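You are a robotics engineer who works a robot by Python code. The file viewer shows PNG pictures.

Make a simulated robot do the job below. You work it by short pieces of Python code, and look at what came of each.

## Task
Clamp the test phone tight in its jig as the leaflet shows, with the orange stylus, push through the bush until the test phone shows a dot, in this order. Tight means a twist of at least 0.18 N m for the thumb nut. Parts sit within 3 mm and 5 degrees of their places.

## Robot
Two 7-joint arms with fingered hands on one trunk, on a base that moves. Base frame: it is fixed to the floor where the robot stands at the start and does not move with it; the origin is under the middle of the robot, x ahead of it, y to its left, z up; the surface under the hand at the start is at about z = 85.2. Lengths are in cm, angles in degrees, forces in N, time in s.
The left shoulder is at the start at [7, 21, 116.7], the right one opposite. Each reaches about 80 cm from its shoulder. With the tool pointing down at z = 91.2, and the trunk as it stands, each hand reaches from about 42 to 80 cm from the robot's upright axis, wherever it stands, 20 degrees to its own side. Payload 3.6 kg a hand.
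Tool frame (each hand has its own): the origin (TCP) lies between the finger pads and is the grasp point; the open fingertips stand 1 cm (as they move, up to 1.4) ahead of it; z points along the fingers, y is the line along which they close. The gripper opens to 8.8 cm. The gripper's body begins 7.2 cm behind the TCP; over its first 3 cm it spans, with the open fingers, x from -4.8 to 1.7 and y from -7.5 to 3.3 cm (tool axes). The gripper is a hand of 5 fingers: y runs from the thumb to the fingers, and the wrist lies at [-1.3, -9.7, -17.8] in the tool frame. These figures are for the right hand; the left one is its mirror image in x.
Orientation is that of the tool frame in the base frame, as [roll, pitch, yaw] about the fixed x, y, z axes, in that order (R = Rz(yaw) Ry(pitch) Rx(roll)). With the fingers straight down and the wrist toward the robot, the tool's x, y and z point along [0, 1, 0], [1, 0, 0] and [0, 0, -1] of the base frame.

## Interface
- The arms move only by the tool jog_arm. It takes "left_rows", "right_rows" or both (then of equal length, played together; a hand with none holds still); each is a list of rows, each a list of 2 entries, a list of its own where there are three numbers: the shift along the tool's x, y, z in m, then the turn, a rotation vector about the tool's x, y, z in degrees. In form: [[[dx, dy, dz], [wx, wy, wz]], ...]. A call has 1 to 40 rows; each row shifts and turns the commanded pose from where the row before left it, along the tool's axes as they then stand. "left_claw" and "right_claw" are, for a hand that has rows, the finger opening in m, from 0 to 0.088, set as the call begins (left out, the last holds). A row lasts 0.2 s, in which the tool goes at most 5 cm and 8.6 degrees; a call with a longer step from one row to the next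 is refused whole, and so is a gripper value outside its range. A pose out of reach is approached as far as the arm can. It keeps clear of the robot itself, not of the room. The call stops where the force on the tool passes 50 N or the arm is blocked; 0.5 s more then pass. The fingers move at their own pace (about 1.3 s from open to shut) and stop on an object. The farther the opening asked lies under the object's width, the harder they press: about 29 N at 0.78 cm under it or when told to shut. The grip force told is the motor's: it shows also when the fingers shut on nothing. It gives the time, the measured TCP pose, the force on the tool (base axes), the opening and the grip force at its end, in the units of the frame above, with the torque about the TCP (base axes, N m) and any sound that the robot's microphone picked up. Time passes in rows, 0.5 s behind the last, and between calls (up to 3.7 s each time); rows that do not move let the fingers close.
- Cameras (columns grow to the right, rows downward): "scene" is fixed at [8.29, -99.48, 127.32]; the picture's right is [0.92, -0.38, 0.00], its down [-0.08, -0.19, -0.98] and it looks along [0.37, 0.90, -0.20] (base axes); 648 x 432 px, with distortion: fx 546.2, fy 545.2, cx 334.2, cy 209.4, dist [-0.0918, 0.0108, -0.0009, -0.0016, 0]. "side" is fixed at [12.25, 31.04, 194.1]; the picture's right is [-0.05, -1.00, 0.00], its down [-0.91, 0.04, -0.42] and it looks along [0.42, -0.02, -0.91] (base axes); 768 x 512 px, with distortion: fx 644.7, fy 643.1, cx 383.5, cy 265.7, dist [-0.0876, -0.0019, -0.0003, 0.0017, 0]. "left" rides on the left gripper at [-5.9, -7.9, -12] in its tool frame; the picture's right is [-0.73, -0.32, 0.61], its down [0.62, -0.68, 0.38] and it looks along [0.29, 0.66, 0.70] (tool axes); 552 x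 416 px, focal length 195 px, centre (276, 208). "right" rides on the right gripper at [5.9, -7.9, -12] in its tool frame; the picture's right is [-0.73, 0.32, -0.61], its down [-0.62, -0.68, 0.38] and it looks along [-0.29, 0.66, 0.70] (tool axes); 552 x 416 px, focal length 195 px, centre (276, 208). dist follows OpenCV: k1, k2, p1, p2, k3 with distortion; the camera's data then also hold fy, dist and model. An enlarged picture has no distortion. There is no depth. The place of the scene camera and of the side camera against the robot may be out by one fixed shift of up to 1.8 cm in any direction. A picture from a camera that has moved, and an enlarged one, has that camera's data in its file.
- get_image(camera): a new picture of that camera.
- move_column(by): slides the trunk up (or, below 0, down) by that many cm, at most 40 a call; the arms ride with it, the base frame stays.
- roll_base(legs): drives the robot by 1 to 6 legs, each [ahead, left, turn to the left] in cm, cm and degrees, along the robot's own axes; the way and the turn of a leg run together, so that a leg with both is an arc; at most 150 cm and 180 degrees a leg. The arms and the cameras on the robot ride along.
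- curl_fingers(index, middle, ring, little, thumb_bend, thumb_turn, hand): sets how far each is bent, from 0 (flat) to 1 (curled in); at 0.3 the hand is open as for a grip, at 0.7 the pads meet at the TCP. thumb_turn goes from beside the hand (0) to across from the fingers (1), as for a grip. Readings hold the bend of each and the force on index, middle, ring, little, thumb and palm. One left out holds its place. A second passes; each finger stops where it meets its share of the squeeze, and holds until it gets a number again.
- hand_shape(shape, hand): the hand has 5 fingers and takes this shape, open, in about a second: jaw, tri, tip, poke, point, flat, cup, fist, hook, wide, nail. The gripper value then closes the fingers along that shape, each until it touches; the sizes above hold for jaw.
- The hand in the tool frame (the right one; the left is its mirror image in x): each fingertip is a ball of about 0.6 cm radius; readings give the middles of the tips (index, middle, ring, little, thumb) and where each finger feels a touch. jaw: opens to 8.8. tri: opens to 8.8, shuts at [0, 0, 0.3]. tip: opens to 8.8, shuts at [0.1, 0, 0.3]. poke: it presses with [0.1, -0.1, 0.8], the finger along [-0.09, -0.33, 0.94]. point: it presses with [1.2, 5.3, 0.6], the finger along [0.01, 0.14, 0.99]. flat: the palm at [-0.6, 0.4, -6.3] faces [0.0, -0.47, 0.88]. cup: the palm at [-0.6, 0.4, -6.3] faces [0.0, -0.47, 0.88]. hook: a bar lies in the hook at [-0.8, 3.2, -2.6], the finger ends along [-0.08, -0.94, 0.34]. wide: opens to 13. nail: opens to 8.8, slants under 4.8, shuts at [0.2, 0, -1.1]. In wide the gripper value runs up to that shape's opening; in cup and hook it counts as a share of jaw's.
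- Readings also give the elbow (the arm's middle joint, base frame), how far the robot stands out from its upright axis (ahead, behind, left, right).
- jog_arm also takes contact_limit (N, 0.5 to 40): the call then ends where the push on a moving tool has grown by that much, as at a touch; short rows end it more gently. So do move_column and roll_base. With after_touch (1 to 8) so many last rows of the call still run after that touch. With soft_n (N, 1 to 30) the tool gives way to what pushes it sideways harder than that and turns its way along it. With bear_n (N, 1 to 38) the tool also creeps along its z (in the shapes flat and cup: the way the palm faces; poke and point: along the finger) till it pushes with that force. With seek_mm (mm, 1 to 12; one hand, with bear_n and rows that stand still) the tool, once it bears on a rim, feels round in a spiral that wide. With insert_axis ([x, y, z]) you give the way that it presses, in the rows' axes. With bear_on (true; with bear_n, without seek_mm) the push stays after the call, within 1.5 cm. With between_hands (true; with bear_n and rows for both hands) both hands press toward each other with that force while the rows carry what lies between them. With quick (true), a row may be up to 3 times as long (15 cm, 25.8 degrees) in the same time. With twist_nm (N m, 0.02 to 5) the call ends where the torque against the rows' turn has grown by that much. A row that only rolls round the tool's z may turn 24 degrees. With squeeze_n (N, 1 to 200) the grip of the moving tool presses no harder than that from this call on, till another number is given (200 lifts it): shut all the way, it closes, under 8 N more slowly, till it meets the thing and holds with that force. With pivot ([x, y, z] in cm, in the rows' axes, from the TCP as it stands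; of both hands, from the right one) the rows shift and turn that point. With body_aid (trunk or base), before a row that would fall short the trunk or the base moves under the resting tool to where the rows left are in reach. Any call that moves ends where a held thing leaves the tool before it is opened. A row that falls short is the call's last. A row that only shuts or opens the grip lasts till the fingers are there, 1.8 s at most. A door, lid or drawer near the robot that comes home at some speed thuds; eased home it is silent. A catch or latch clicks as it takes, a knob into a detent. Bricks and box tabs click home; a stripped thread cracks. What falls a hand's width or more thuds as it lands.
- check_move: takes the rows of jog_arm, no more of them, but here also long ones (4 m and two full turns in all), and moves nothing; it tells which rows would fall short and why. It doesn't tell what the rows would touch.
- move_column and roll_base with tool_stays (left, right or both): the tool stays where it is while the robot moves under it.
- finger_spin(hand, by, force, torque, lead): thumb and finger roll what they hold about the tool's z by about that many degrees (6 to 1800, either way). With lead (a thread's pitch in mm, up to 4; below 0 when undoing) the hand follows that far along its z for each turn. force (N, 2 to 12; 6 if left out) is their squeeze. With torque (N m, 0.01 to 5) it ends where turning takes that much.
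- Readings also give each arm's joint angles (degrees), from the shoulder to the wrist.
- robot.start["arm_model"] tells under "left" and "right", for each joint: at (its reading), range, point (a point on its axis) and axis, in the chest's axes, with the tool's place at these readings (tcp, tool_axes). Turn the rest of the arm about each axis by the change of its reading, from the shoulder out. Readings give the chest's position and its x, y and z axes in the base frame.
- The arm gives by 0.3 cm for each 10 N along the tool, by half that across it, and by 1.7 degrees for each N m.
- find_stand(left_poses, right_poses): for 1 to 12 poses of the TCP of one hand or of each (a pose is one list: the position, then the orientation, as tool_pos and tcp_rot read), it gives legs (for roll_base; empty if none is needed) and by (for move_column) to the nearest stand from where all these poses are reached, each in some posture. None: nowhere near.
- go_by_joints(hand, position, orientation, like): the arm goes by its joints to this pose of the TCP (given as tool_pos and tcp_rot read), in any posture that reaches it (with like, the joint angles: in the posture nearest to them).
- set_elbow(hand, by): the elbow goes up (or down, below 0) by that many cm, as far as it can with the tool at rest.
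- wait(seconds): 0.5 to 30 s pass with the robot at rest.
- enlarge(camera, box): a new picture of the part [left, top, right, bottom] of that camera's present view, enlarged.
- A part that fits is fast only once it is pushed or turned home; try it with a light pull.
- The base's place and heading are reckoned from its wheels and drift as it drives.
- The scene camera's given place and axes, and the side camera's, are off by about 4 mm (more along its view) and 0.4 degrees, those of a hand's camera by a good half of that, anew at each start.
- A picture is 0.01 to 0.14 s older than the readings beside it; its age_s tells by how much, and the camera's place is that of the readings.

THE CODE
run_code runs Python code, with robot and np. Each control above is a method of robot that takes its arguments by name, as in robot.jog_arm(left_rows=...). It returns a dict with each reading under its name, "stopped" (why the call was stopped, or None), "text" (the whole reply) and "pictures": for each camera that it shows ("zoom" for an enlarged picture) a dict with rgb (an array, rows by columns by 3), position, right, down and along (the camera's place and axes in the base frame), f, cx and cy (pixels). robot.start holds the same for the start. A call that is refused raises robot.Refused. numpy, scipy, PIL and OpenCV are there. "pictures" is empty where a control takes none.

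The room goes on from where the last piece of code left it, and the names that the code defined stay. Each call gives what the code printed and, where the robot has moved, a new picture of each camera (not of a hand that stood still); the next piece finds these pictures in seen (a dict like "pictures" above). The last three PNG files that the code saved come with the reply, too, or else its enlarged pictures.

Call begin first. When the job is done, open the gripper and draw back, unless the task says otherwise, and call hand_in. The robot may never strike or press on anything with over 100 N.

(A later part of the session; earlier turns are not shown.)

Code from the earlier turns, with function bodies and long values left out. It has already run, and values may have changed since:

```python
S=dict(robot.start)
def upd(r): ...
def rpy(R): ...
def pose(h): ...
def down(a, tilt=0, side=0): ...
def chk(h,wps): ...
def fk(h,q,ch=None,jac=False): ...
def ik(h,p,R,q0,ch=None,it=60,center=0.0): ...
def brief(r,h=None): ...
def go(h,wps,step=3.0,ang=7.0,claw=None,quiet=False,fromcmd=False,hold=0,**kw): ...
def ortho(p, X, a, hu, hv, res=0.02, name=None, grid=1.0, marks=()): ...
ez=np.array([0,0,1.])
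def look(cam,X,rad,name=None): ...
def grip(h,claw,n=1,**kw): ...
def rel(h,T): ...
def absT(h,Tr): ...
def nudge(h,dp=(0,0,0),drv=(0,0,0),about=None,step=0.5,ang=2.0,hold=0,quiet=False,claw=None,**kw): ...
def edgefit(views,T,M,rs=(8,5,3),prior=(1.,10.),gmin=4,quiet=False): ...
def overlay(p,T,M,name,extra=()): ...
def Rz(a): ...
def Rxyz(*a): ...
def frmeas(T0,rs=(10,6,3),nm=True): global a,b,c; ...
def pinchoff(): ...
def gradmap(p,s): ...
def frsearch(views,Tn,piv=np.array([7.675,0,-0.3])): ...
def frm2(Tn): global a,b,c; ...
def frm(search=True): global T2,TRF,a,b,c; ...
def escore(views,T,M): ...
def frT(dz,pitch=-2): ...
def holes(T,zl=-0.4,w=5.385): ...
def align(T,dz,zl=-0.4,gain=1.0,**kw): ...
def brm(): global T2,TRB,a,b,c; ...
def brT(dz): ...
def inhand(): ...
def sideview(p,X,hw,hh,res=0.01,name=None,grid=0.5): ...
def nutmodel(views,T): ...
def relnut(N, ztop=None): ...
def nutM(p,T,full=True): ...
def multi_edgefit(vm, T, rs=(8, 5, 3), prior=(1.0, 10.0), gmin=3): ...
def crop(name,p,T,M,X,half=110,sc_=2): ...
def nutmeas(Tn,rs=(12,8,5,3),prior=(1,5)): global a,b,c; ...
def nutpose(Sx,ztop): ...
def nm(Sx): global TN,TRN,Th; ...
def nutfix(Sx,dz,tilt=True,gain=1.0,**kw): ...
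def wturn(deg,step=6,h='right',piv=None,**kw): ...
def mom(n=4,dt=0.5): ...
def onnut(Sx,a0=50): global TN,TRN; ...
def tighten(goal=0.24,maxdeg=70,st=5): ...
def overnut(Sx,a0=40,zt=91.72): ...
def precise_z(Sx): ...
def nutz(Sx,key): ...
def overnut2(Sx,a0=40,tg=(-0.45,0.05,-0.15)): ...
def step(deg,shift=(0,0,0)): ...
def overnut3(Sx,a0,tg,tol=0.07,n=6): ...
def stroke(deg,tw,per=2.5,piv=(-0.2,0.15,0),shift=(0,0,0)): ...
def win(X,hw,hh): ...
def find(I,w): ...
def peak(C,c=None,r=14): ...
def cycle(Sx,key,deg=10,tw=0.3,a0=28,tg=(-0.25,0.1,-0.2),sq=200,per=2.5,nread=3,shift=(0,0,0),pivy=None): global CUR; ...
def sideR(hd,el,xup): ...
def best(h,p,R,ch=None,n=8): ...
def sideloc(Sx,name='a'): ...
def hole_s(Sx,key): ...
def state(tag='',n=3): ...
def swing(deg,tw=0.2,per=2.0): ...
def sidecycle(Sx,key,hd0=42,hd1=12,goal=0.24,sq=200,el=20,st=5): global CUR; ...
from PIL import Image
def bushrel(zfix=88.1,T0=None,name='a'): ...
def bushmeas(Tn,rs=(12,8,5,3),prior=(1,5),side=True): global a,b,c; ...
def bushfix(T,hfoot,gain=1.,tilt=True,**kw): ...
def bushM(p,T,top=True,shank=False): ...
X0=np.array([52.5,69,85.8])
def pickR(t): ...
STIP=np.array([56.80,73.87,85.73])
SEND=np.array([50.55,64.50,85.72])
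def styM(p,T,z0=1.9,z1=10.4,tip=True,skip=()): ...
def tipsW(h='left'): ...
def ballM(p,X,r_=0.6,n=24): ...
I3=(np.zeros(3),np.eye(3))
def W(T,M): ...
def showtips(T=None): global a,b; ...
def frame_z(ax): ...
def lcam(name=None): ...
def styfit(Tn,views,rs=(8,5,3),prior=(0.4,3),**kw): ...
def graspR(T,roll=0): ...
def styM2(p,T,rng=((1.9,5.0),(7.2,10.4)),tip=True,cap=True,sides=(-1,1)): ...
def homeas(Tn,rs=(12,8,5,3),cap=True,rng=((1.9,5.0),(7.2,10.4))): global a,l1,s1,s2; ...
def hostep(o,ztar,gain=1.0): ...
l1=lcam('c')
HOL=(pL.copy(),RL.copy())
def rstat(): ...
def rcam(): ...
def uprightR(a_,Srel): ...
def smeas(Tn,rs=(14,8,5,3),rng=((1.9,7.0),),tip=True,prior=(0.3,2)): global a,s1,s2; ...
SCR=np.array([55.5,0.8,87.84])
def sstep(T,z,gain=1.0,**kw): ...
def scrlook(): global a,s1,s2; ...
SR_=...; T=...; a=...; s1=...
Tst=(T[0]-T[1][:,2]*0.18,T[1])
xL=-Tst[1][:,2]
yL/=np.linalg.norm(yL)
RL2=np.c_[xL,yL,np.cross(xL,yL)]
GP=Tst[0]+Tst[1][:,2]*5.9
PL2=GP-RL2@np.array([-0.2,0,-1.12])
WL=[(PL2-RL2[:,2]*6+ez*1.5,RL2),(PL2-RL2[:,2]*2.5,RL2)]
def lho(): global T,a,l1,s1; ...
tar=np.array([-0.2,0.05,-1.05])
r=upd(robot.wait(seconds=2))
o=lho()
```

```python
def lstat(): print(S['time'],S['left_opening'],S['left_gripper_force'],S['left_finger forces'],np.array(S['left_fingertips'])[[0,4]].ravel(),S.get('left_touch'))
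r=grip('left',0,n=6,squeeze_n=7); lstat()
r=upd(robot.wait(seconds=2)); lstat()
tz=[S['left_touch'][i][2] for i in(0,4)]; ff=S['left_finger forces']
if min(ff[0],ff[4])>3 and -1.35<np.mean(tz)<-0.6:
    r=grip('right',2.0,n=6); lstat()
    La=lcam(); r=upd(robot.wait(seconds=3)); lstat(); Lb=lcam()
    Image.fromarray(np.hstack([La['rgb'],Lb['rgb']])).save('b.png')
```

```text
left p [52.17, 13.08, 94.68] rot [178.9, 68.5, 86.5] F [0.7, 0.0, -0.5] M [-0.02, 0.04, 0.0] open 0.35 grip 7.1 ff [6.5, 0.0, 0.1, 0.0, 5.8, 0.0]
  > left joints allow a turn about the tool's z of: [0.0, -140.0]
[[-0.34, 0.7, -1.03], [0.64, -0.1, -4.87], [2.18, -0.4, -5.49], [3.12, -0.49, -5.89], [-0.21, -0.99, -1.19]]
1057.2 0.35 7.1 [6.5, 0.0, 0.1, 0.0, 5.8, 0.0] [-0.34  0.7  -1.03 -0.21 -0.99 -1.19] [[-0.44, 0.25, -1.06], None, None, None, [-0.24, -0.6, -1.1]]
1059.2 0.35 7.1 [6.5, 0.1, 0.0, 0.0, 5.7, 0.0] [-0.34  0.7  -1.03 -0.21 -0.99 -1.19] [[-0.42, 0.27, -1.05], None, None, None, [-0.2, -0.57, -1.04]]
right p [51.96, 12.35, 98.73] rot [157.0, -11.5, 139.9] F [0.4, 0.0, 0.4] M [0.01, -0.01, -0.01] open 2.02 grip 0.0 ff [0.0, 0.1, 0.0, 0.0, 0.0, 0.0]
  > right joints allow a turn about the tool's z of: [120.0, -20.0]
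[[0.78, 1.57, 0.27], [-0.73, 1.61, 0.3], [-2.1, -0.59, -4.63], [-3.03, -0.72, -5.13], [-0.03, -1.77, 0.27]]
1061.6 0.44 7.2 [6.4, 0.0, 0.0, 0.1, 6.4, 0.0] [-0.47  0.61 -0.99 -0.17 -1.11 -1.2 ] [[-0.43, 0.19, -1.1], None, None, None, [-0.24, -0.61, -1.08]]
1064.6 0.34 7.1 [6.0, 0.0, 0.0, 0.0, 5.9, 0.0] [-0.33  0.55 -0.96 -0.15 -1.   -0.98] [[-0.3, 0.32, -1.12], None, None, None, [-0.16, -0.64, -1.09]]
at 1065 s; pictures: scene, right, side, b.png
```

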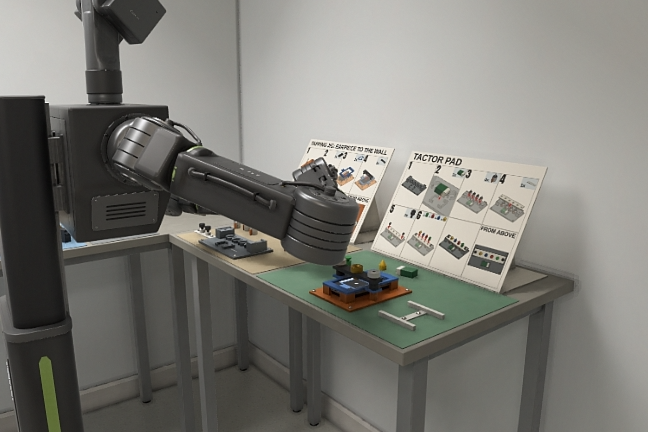

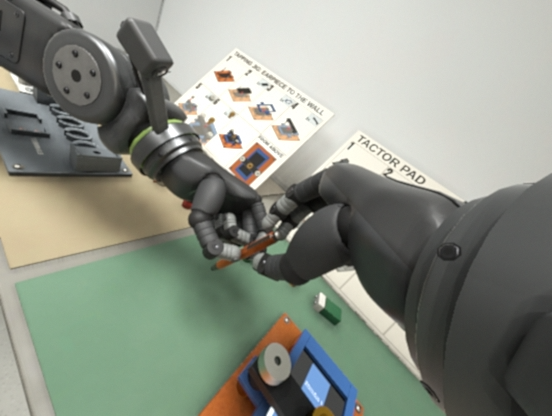

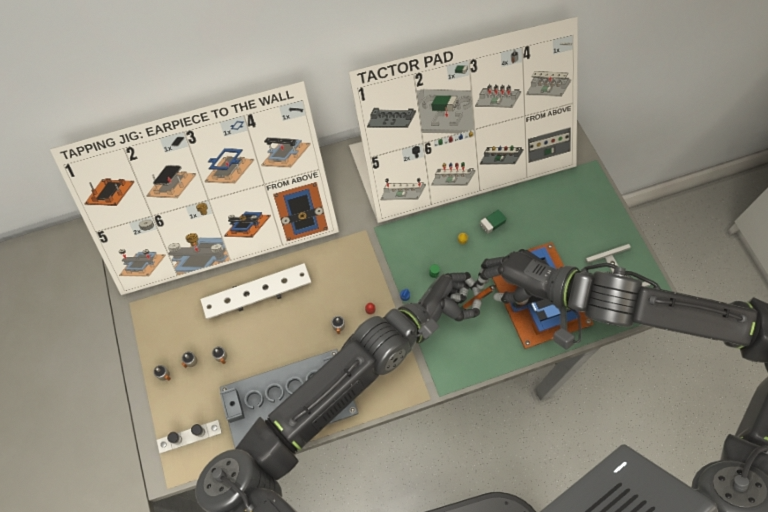

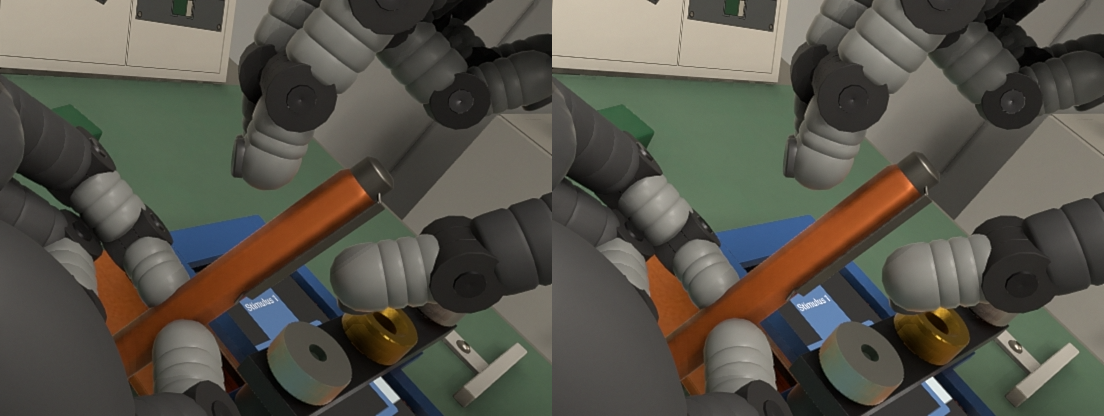

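```python
for i in range(2):
    r=upd(robot.wait(seconds=3)); lstat()
Lc=lcam()
p0,R0=pose('right')
r=go('right',[(p0-R0[:,2]*3,R0),(p0-R0[:,2]*7+[1,-3,0],R0)],step=0.5,contact_limit=3); lstat()
r=go('right',(np.array([48,-26,108.]),down(25)),step=2,ang=4); lstat(); print(S['right_elbow'])
Ld=lcam(); Image.fromarray(np.hstack([Lb['rgb'],Lc['rgb'],Ld['rgb']])).save('b.png')
Sr=(np.array([5.6,-0.3,-1.1]),frame_z([-1,0.03,0]))
Tn=absT('left',Sr); s1=look('side',Tn[0]+Tn[1][:,2]*6,6); s2=look('scene',Tn[0]+Tn[1][:,2]*6,6)
vm=[(p_,styM2(p_,Tn,rng=((1.9,4.8),(7.0,10.3)))) for p_ in(s1,s2)]
T,e=multi_edgefit(vm,Tn,rs=(16,10,6,3),prior=(0.4,4)); Sr=rel('left',T); print(Sr[0],Sr[1][:,2]*57.3,e)
Image.fromarray(np.hstack([np.array(crop('',p_,T,M,T[0]+T[1][:,2]*5.5,190,2)) for p_,M in vm])).save('a.png')
```

```text
1067.6 0.34 7.3 [6.0, 0.0, 0.0, 0.0, 6.0, 0.0] [-0.33  0.55 -0.96 -0.15 -1.   -0.98] [[-0.31, 0.33, -1.04], None, None, None, [-0.18, -0.6, -1.14]]
1070.6 0.34 7.0 [5.9, 0.0, 0.0, 0.0, 5.9, 0.1] [-0.33  0.55 -0.96 -0.15 -1.   -0.98] [[-0.34, 0.32, -1.09], None, None, None, [-0.23, -0.61, -1.13]]
right p [51.85, 6.38, 105.05] rot [157.0, -11.4, 139.8] F [-0.2, -0.7, -1.0] M [0.0, -0.02, 0.02] open 2.02 grip 0.0 ff [0.0, 0.0, 0.0, 0.0, 0.0, 0.1]
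  > right joints allow a turn about the tool's z of: [50.0, -170.0]
1074.8 0.33 7.4 [6.1, 0.0, 0.1, 0.0, 6.1, 0.0] [-0.33  0.55 -0.96 -0.18 -0.96 -1.22] [[-0.29, 0.3, -1.18], None, None, None, [-0.13, -0.57, -1.12]]
right p [48.14, -26.11, 108.0] rot [179.7, -0.4, 115.2] F [-0.2, 0.6, -0.4] M [0.01, 0.0, 0.0] open 2.02 grip 0.2 ff [0.1, 0.1, 0.1, 0.1, 0.0, 0.1]
  > right joints allow a turn about the tool's z of: [130.0, -50.0]
1079.5 0.33 6.9 [6.8, 0.0, 0.0, 0.0, 6.7, 0.0] [-0.33  0.55 -0.96 -0.18 -0.96 -1.22] [[-0.33, 0.32, -1.13], None, None, None, [-0.21, -0.62, -1.13]]
[11.9, -38.43, 122.39]
[ 5.62  0.06 -1.13] [-57.29  -1.01   0.12] 0.5790436675721448
at 1079 s; pictures: scene, right, side, b.png, a.png
```

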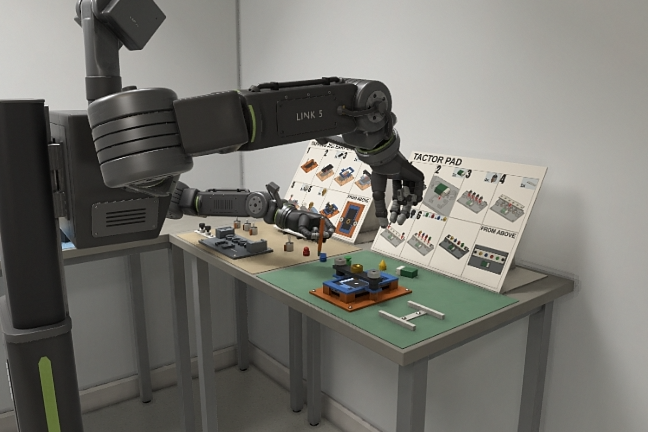

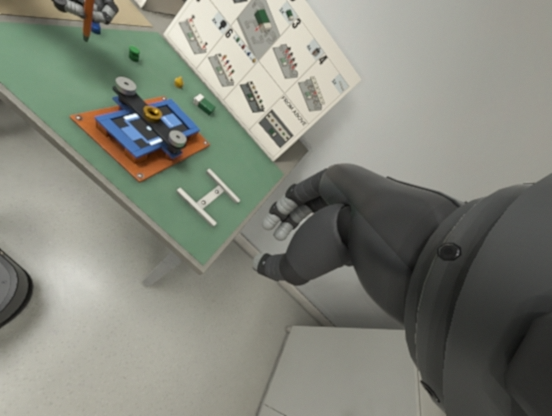

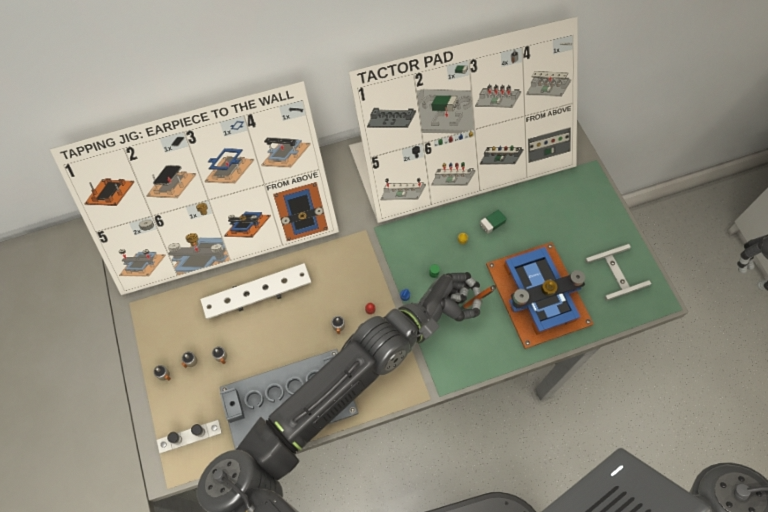

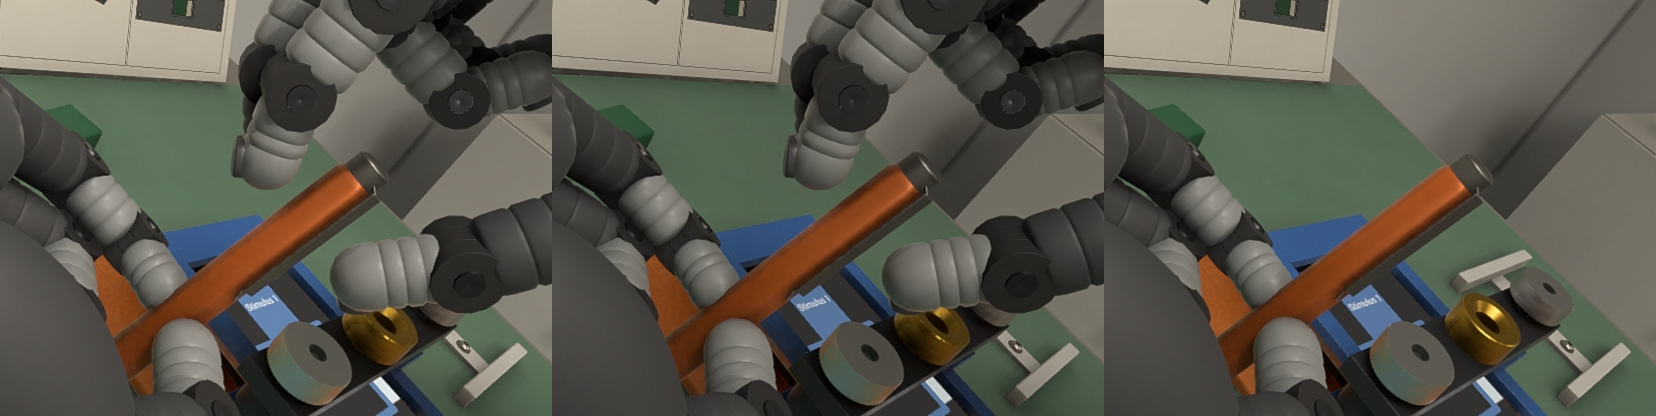

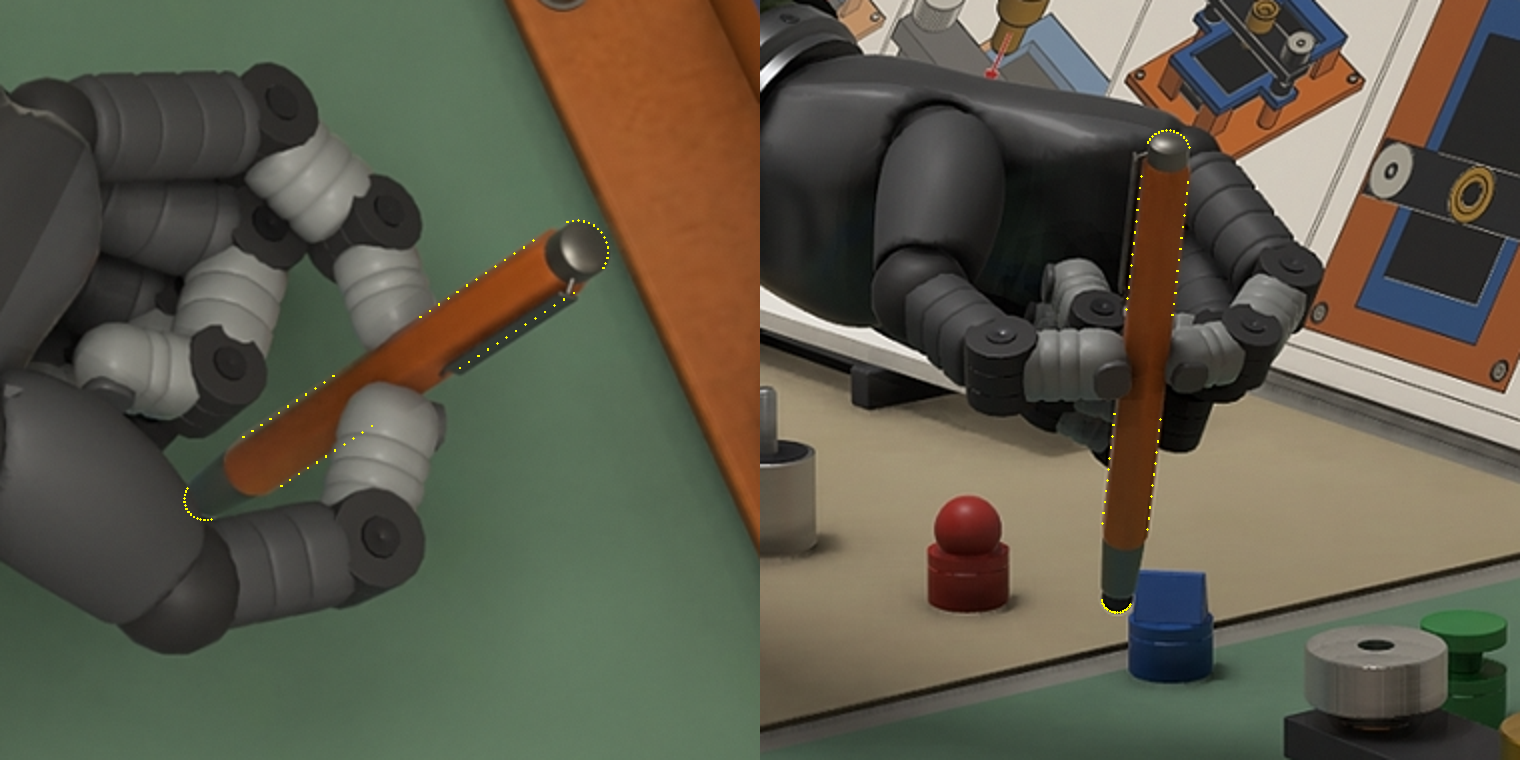

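```python
sa=np.array([np.cos(np.radians(56.3)),np.sin(np.radians(56.3)),0]); RPl=pickR(2)
PLACE=np.array([56.65,73.6,85.95])-RPl@Sr[0]; print(PLACE)
WP=[(np.array([49,19,98.5]),sideR(-110,30,0)),(np.array([46,35,96.5]),sideR(-118,55,0)),(np.array([47,52,94.0]),sideR(-122,85,0)),(PLACE+[-0.5,-0.8,7.5],RPl)]
chk('left',WP+[(PLACE,RPl)])
for w in WP:
    r=go('left',w,step=1.0,ang=2.5,quiet=True); lstat(); print('   ',S['left_joint angles'],S['left_elbow'])
    if r['stopped']: break
Le=lcam(); Image.fromarray(np.hstack([Ld['rgb'],Le['rgb']])).save('b.png')
Tn=absT('left',Sr); s1=look('side',Tn[0]+Tn[1][:,2]*6,6); s2=look('scene',Tn[0]+Tn[1][:,2]*6,6)
overlay(s1,Tn,styM(s1,Tn),'a'); overlay(s2,Tn,styM(s2,Tn),'c')
```

```text
[53.51 68.99 84.62]
every row is in reach
left fingertips at the last pose, as now bent (base frame): [[53.8, 68.7, 85.7], [53.6, 69.8, 89.6], [54.2, 71.1, 90.3], [54.7, 71.9, 90.7], [52.5, 69.6, 85.9]]
1081.6 0.28 7.0 [6.4, 0.0, 0.0, 0.0, 6.4, 0.1] [-0.33  0.55 -0.96 -0.07 -0.95 -1.12] [[-0.32, 0.35, -1.16], None, None, None, [-0.26, -0.56, -1.08]]
    [57.5, 41.6, -66.6, 103.3, 107.0, -38.8, 26.5] [22.07, 55.44, 104.35]
1085.6 0.36 6.9 [6.4, 0.0, 0.1, 0.0, 6.5, 0.0] [-0.28  0.63 -1.14 -0.28 -1.09 -1.07] [[-0.39, 0.23, -1.03], None, None, None, [-0.21, -0.59, -1.2]]
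    [60.0, 58.7, -62.7, 103.7, 108.9, -57.0, 3.2] [15.71, 60.49, 109.02]
1089.6 0.38 7.1 [6.3, 0.0, 0.1, 0.0, 6.4, 0.0] [-0.28  0.63 -1.14 -0.25 -1.12 -1.28] [[-0.33, 0.23, -1.08], None, None, None, [-0.19, -0.67, -1.16]]
    [60.1, 69.2, -61.2, 96.1, 98.6, -58.8, -24.0] [10.78, 62.76, 111.33]
1093.7 0.32 7.1 [6.2, 0.1, 0.0, 0.0, 6.2, 0.1] [-0.27  0.58 -0.93 -0.26 -0.99 -1.15] [[-0.29, 0.32, -0.9], None, None, None, [-0.33, -0.63, -1.13]]
    [68.4, 51.1, -57.7, 42.1, 102.3, -70.4, -66.0] [20.05, 59.13, 110.86]
at 1094 s; pictures: scene, left, side, b.png, a.png, c.png
```

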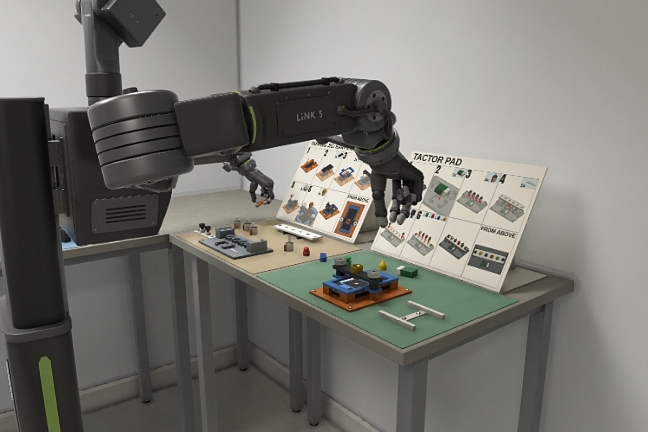

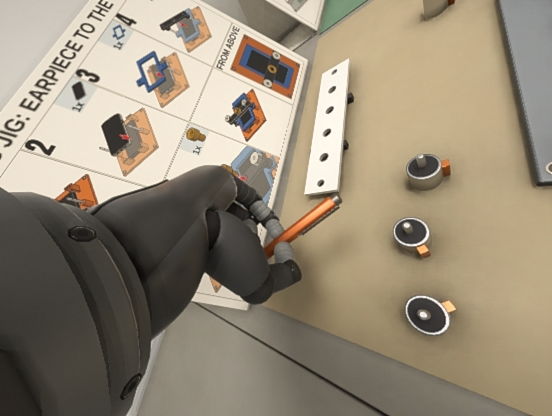

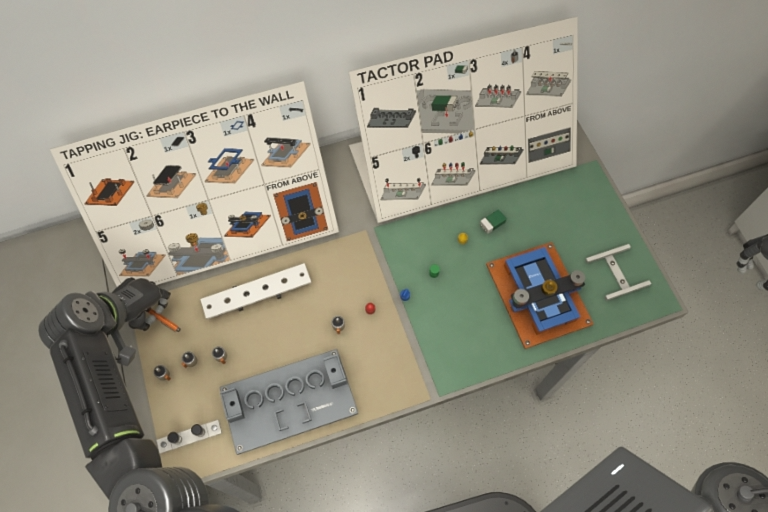

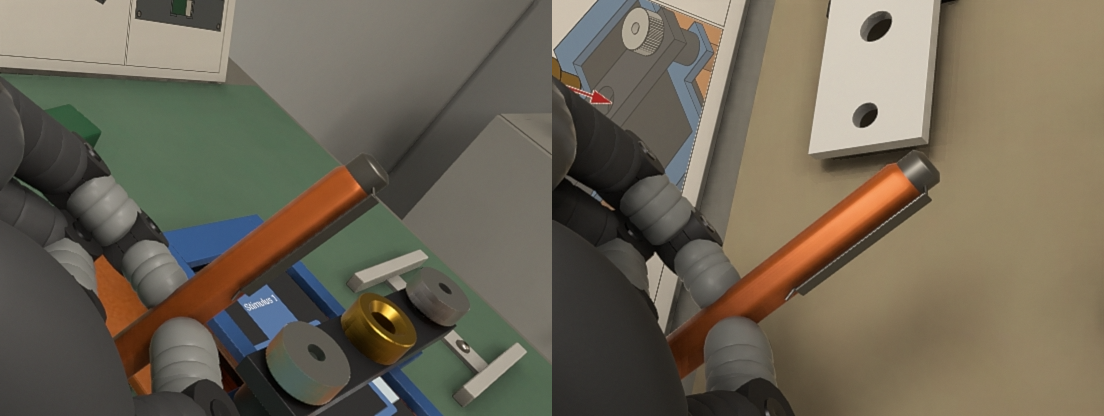

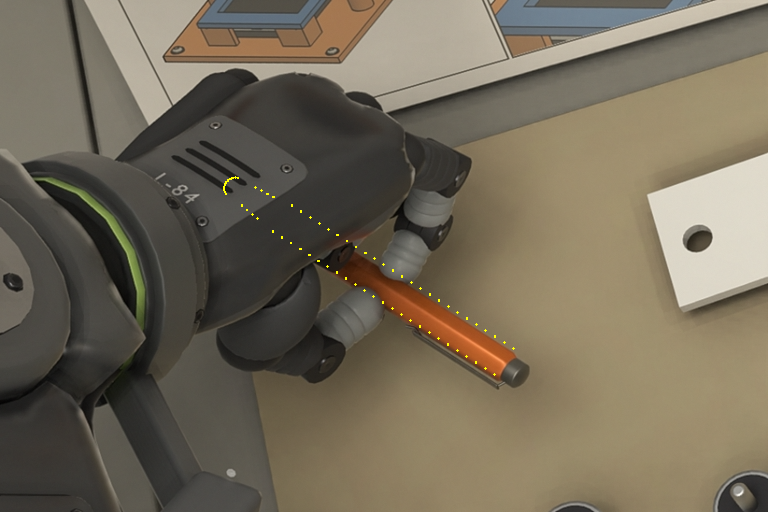

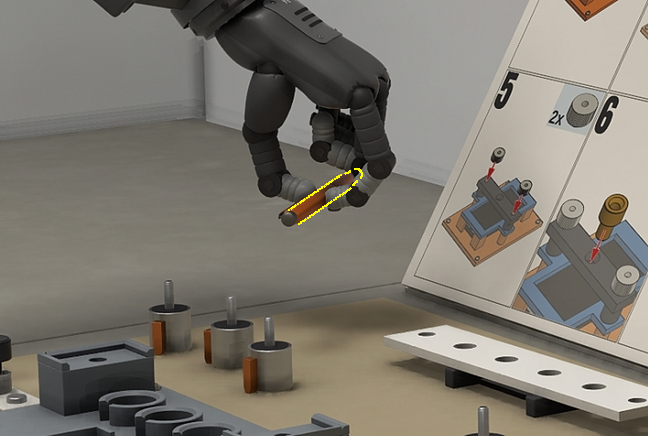

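```python
ys=np.array([sa[1],-sa[0],0])
r=go('left',(PLACE+ys*0.25+ez*1.0,RPl),step=0.6,contact_limit=3); lstat()
p0,R0=pose('left'); dn=R0.T@(-ez)
if not r['stopped']:
    r=upd(robot.jog_arm(left_rows=[[list(map(float,dn*0.001)),[0,0,0]]]*14,contact_limit=2.0)); brief(r,'left'); lstat()
showtips(absT('left',Sr))
```

```text
left p [53.56, 68.97, 85.86] rot [-179.8, -1.7, 56.2] F [0.3, -0.2, 0.0] M [0.01, 0.0, -0.02] open 0.31 grip 7.2 ff [6.3, 0.1, 0.1, 0.0, 6.3, 0.0]
  > left joints allow a turn about the tool's z of: [0.0, 0.0]
1096.8 0.31 7.2 [6.3, 0.1, 0.1, 0.0, 6.3, 0.0] [-0.27  0.58 -0.93 -0.28 -0.95 -1.21] [[-0.3, 0.27, -0.98], None, None, None, [-0.17, -0.61, -1.09]]
left p [53.62, 69.02, 84.7] rot [-179.7, -1.8, 56.3] F [-0.2, 0.6, 1.5] M [0.0, -0.01, 0.0] open 0.34 grip 6.9 ff [7.4, 0.0, 0.1, 0.1, 6.6, 0.0]
  > left joints allow a turn about the tool's z of: [0.0, 0.0]
1100.1 0.34 6.9 [7.4, 0.0, 0.1, 0.1, 6.6, 0.0] [-0.31  0.57 -1.13 -0.22 -1.08 -1.17] [[-0.36, 0.25, -1.02], None, None, None, [-0.23, -0.59, -1.16]]
tips [53.91 68.41 85.82 52.58 69.4  85.87] mid [53.25 68.91 85.84]
at 1100 s; pictures: scene, left, side, a.png
```

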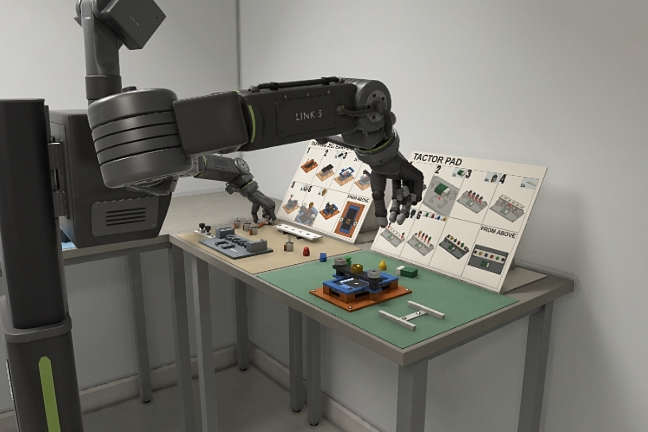

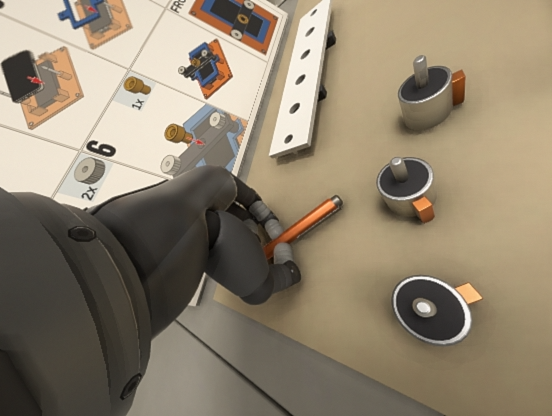

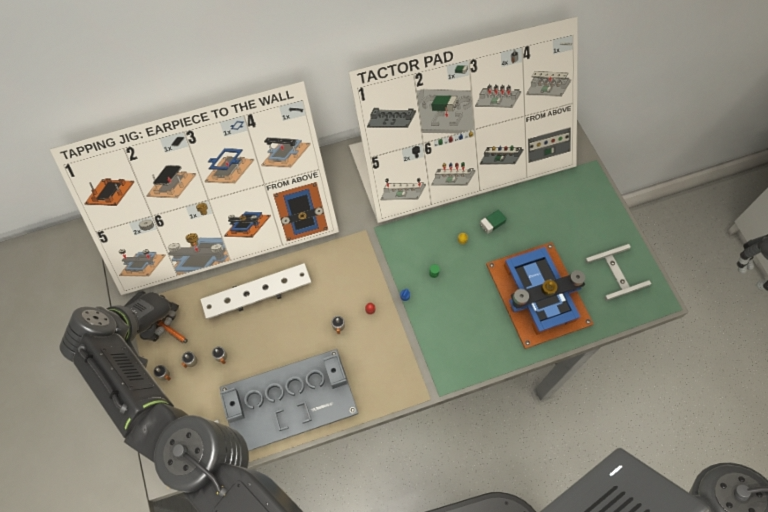

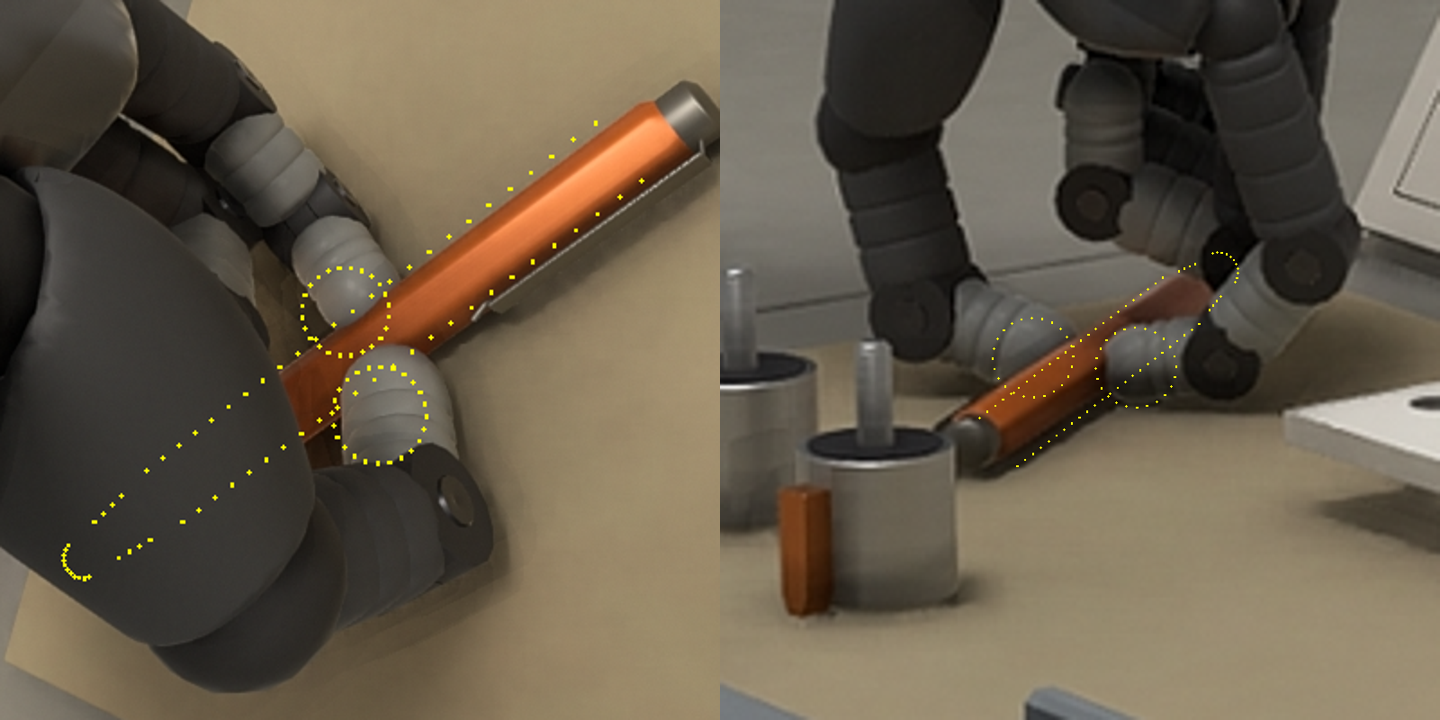

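```python
print(S['left_elbow'],S['left_joint angles'])
r=grip('left',2.2,n=6)
r=nudge('left',(0,0,3),step=0.4,contact_limit=4)
r=go('left',[(np.array([50,66,97.]),pickR(8)),(np.array([36,58,110.]),pickR(8))],step=1.5,ang=3); print(S['left_elbow'])
s1=look('side',X0,8); s2=look('scene',X0,8)
ortho(s1,X0,0,8,12,res=0.025,name='a',grid=1,marks=[STIP,SEND])
```

```text
[25.91, 54.27, 109.24] [71.7, 37.1, -67.9, 10.7, 114.3, -69.3, -85.9]
left p [53.6, 69.02, 84.75] rot [-179.8, -1.8, 56.2] F [0.8, 0.4, 2.5] M [-0.05, -0.01, -0.02] open 2.18 grip 0.0 ff [2.3, 0.0, 0.0, 0.0, 0.0, 0.0]
  > left joints allow a turn about the tool's z of: [0.0, 0.0]
[[-0.22, 1.74, -0.99], [0.69, -0.31, -4.05], [2.11, -0.63, -4.71], [2.98, -0.66, -5.18], [-0.22, -1.81, -1.13]]
left p [53.65, 69.13, 86.57] rot [-179.7, -1.8, 56.2] F [-0.2, 0.5, -0.1] M [0.01, -0.02, 0.04] open 2.29 grip 0.0 ff [0.0, 0.0, 0.0, 0.0, 0.0, 0.1]
  > left hand out of reach, approached as far as the arm can: row 6 (row 6: joint 4 at its end (1 is at the shoulder); short by 0.5 cm and 0.0 degrees)
  > left joints allow a turn about the tool's z of: [0.0, 0.0]
left p [53.67, 68.98, 86.76] rot [-179.7, -1.7, 56.2] F [0.2, 0.1, 0.6] M [-0.04, 0.03, -0.01] open 2.29 grip 0.1 ff [0.0, 0.0, 0.0, 0.0, 0.0, 0.0]
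  > left hand out of reach, approached as far as the arm can: row 1 (row 1: joint 4 at its end (1 is at the shoulder); short by 1.3 cm and 1.0 degrees)
  > left joints allow a turn about the tool's z of: [0.0, 0.0]
[28.1, 52.95, 111.32]
at 1105 s; pictures: scene, left, side, a.png
```

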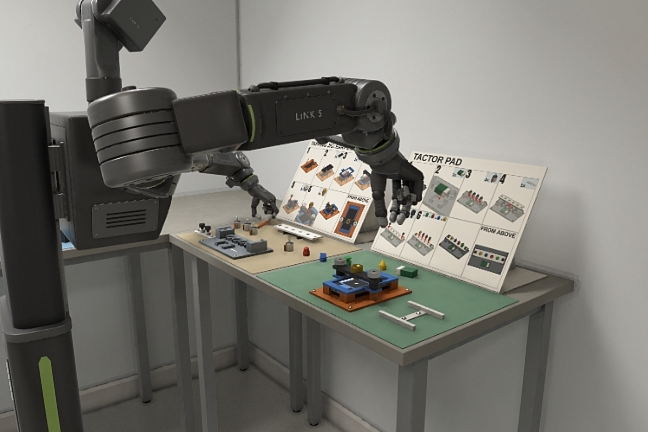

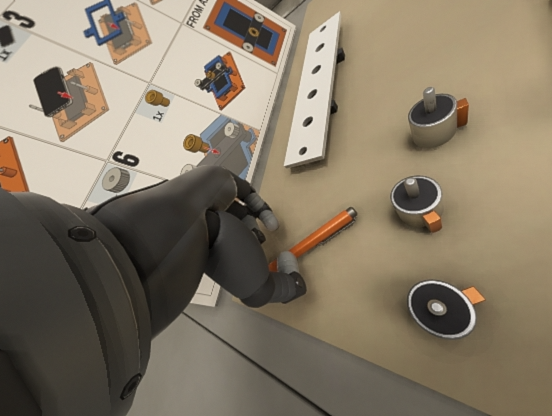

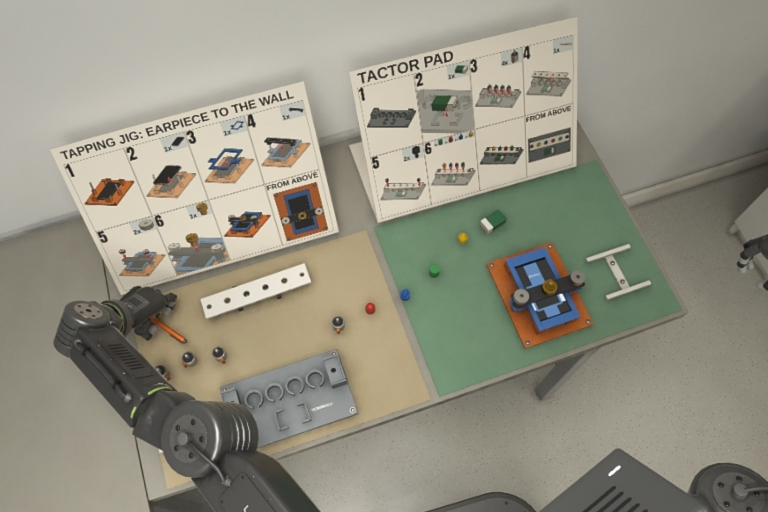

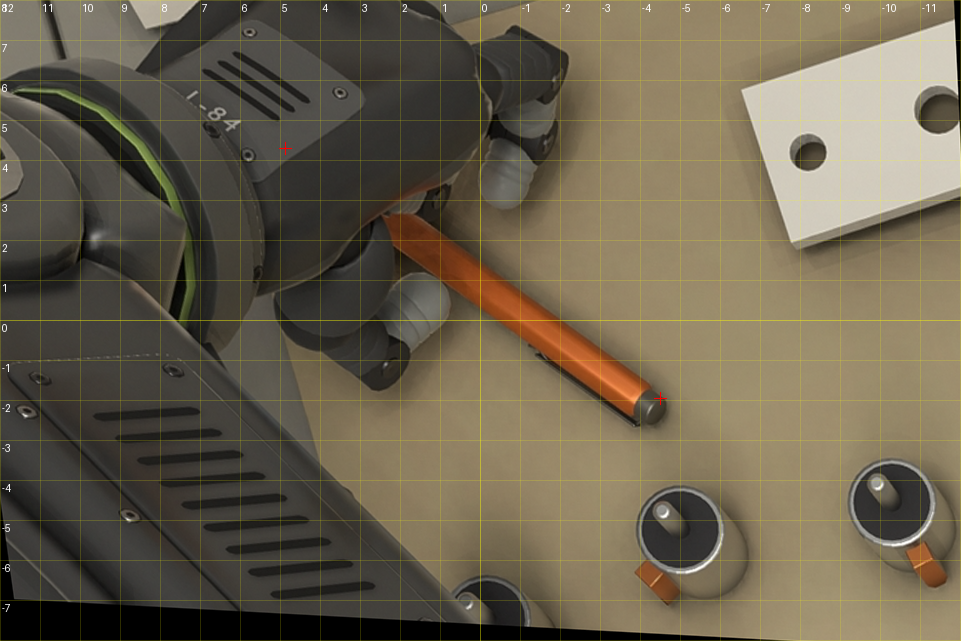

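```python
r=upd(robot.move_column(by=8,contact_limit=6)); brief(r,'left'); print(S['chest position'],S['left_joint angles'])
p0,R0=pose('left')
WL=[(p0+[-2,-2,1],pickR(12)),(np.array([44,62,103.]),pickR(12)),(np.array([33,56,112.]),pickR(8))]
chk('left',WL)
```

```text
left p [53.67, 68.98, 94.58] rot [-179.7, -1.6, 56.1] F [0.5, -0.2, 0.3] M [0.01, 0.01, 0.02] open 2.29 grip 0.1 ff [0.0, 0.0, 0.0, 0.0, 0.1, 0.0]
[3.27, 10.73, 124.07] [76.7, 32.9, -61.8, 0.7, 106.5, -73.7, -89.2]
left hand would fall short: row 1, 2, 3 (row 1: joint 4 at its end (1 is at the shoulder); short by 3.1 cm and 10.0 degrees; another posture of the arm reaches the last pose; with body_aid the robot looks for a place from which the rows are in reach)
left fingertips at the last pose, as now bent (base frame): [[34.1, 54.8, 113.1], [32.7, 56.3, 116.1], [33.2, 57.6, 117.0], [33.6, 58.3, 117.6], [31.2, 56.7, 113.1]]
at 1111 s; pictures: scene, right, left, side
```

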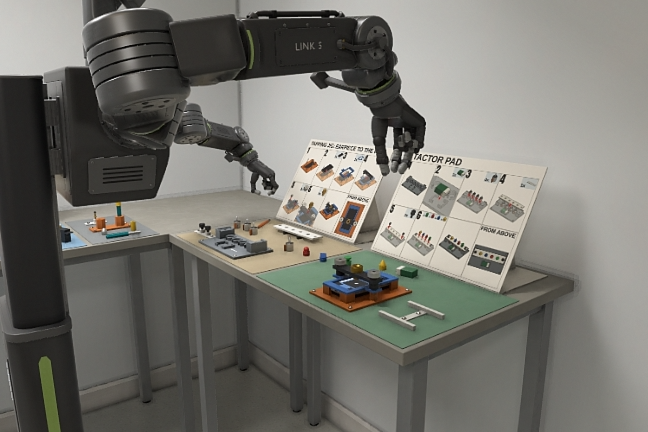

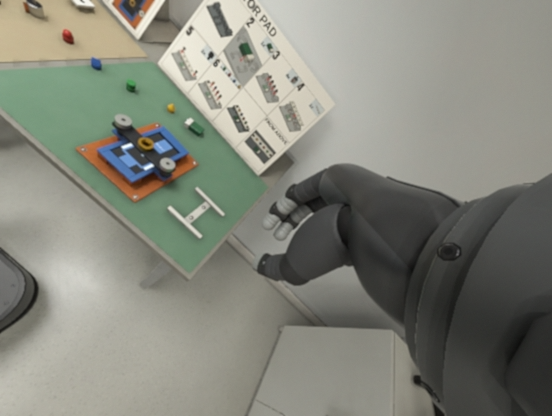

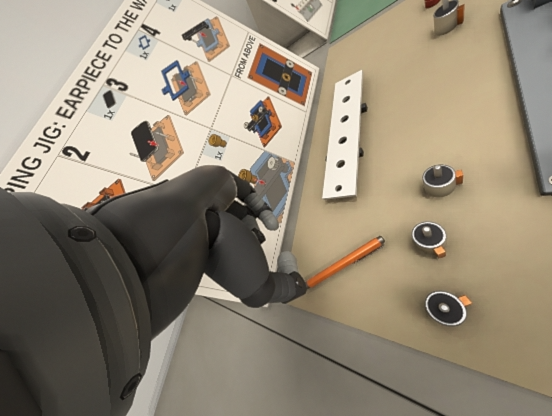

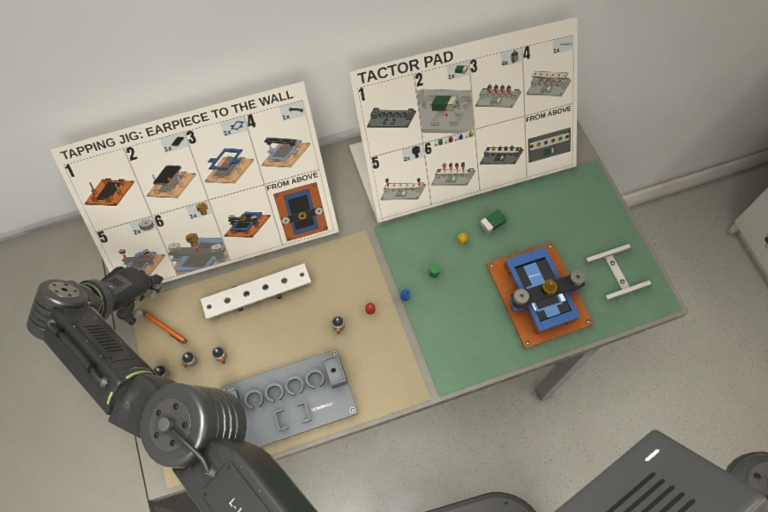

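```python
r=upd(robot.move_column(by=6,contact_limit=6)); brief(r,'left')
q0=np.array(S['left_joint angles']); pt=np.array([40,58,112.]); Rt=pickR(10)
q1,e,m=ik('left',pt,Rt,[72,65,-62,90,100,-68,-45],center=3,it=90); print(q1,e,m)
for s_ in np.linspace(0,1,9):
    o=fk('left',q0+(q1-q0)*s_); print(round(s_,2),o[0].round(0),'z axis',o[1][:,2].round(1),'elbow',o[2][3].round(0),'wrist',o[2][5].round(0))
```

```text
left p [53.62, 69.0, 100.63] rot [-179.7, -1.7, 56.2] F [0.3, -0.4, 0.4] M [-0.03, 0.01, 0.01] open 2.29 grip 0.0 ff [0.0, 0.0, 0.0, 0.0, 0.1, 0.0]
[ 62.3   88.98 -63.36 110.19  98.96 -52.05 -32.13] 5.6689866444264e-14 28.949559370779596
0.0 [ 54.  69. 101.] z axis [ 0.  0. -1.] elbow [ 28.  53. 125.] wrist [ 46.  75. 119.]
0.12 [ 54.  71. 103.] z axis [ 0.   0.1 -1. ] elbow [ 25.  55. 125.] wrist [ 46.  76. 121.]
0.25 [ 53.  72. 105.] z axis [ 0.1  0.1 -1. ] elbow [ 22.  58. 125.] wrist [ 45.  76. 122.]
0.38 [ 53.  72. 107.] z axis [ 0.1  0.1 -1. ] elbow [ 19.  60. 125.] wrist [ 44.  75. 124.]
0.5 [ 51.  71. 108.] z axis [ 0.1  0.1 -1. ] elbow [ 16.  61. 126.] wrist [ 42.  74. 126.]
0.62 [ 49.  69. 110.] z axis [ 0.1  0.2 -1. ] elbow [ 12.  62. 126.] wrist [ 40.  72. 127.]
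0.75 [ 47.  66. 111.] z axis [ 0.1  0.2 -1. ] elbow [  9.  63. 127.] wrist [ 37.  69. 129.]
0.88 [ 44.  62. 112.] z axis [ 0.1  0.2 -1. ] elbow [  5.  63. 129.] wrist [ 34.  66. 129.]
1.0 [ 40.  58. 112.] z axis [ 0.1  0.1 -1. ] elbow [  2.  63. 130.] wrist [ 31.  62. 130.]
at 1115 s; pictures: scene, right, left, side
```

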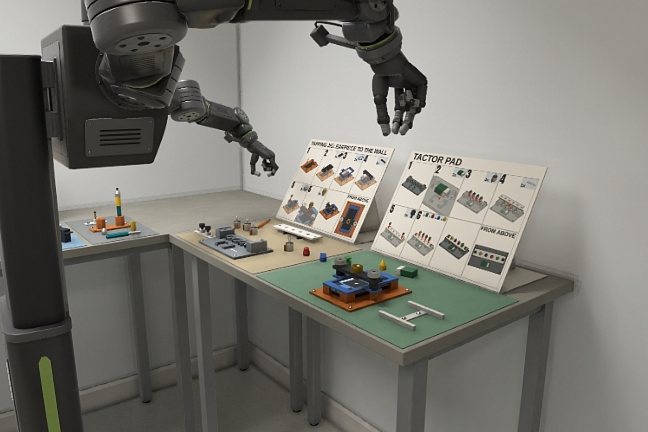

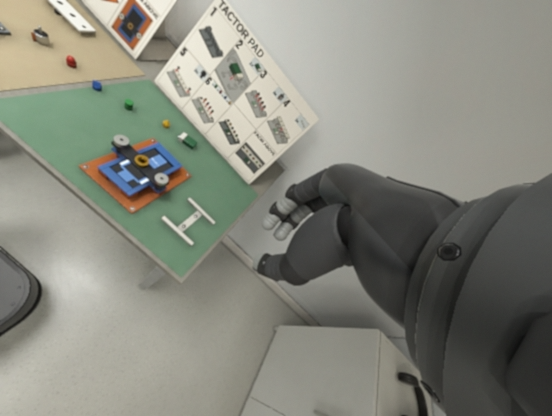

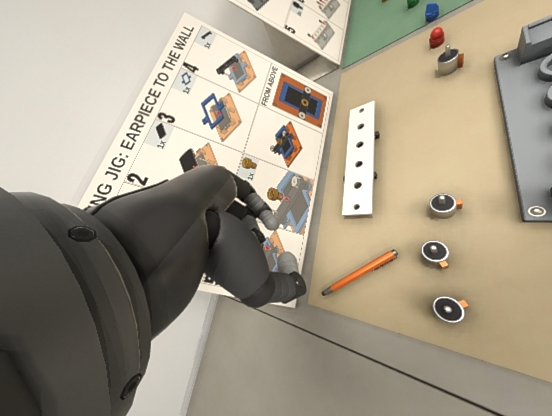

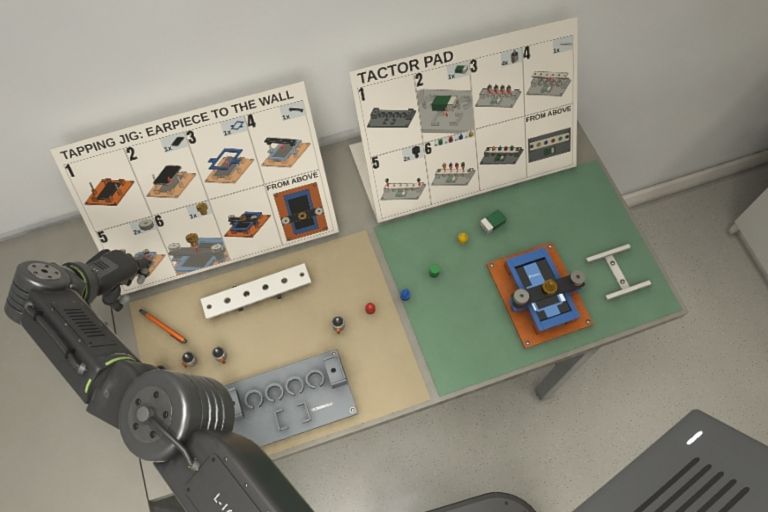

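```python
r=upd(robot.go_by_joints(hand='left',position=pt.tolist(),orientation=[float(v) for v in rpy(Rt)],like=[float(v) for v in q1])); brief(r,'left')
r=go('left',(np.array([30,66,120.]),pickR(10)),step=2)
r=upd(robot.hand_shape(shape='jaw',hand='left')); r=upd(robot.hand_shape(shape='jaw',hand='right'))
print(S['left_opening'],S['right_opening'],S['left_tool_pos'],S['right_tool_pos'])
n1=robot.get_image(camera='side')['pictures']['side']['rgb']; n2=robot.get_image(camera='scene')['pictures']['scene']['rgb']
o1=np.asarray(robot.start['pictures']['side']['rgb']); o2=np.asarray(robot.start['pictures']['scene']['rgb'])
Image.fromarray(np.vstack([o1[120:500,40:720],np.asarray(n1)[120:500,40:720]]).astype(np.uint8)).resize((1360,1520),Image.BICUBIC).save('a.png')
Image.fromarray(np.vstack([o2[130:380,40:600],np.asarray(n2)[130:380,40:600]]).astype(np.uint8)).resize((1120,1000),Image.BICUBIC).save('b.png')
s1=look('side',SCR+ez*1.5,7); s2=look('scene',SCR+ez*1.5,7)
Image.fromarray(np.hstack([np.asarray(s1['rgb'])[40:472],np.asarray(s2['rgb'])]).astype(np.uint8)).save('c.png')
```

```text
left p [40.01, 58.06, 112.02] rot [179.9, -10.3, 56.4] F [-0.3, 0.6, 0.0] M [-0.01, 0.02, 0.01] open 2.29 grip 0.1 ff [0.1, 0.0, 0.0, 0.0, 0.1, 0.1]
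left p [29.96, 66.2, 120.05] rot [-179.9, -9.7, 56.4] F [-0.3, -0.3, 0.1] M [0.02, 0.01, 0.04] open 2.29 grip 0.1 ff [0.1, 0.0, 0.0, 0.0, 0.0, 0.0]
  > left joints allow a turn about the tool's z of: [20.0, -100.0]
8.28 8.1 [29.83, 66.05, 119.95] [48.07, -25.95, 121.91]
Traceback (most recent call last):
  File "code185", line 10, in <module>
    Image.fromarray(np.hstack([np.asarray(s1['rgb'])[40:472],np.asarray(s2['rgb'])]).astype(np.uint8)).save('c.png')
                    ~~~~~~~~~^^^^^^^^^^^^^^^^^^^^^^^^^^^^^^^^^^^^^^^^^^^^^^^^^^^^^^^
ValueError: all the input array dimensions except for the concatenation axis must match exactly, but along dimension 0, the array at index 0 has size 432 and the array at index 1 has size 436
at 1124 s; pictures: scene, right, left, side, a.png, b.png
```

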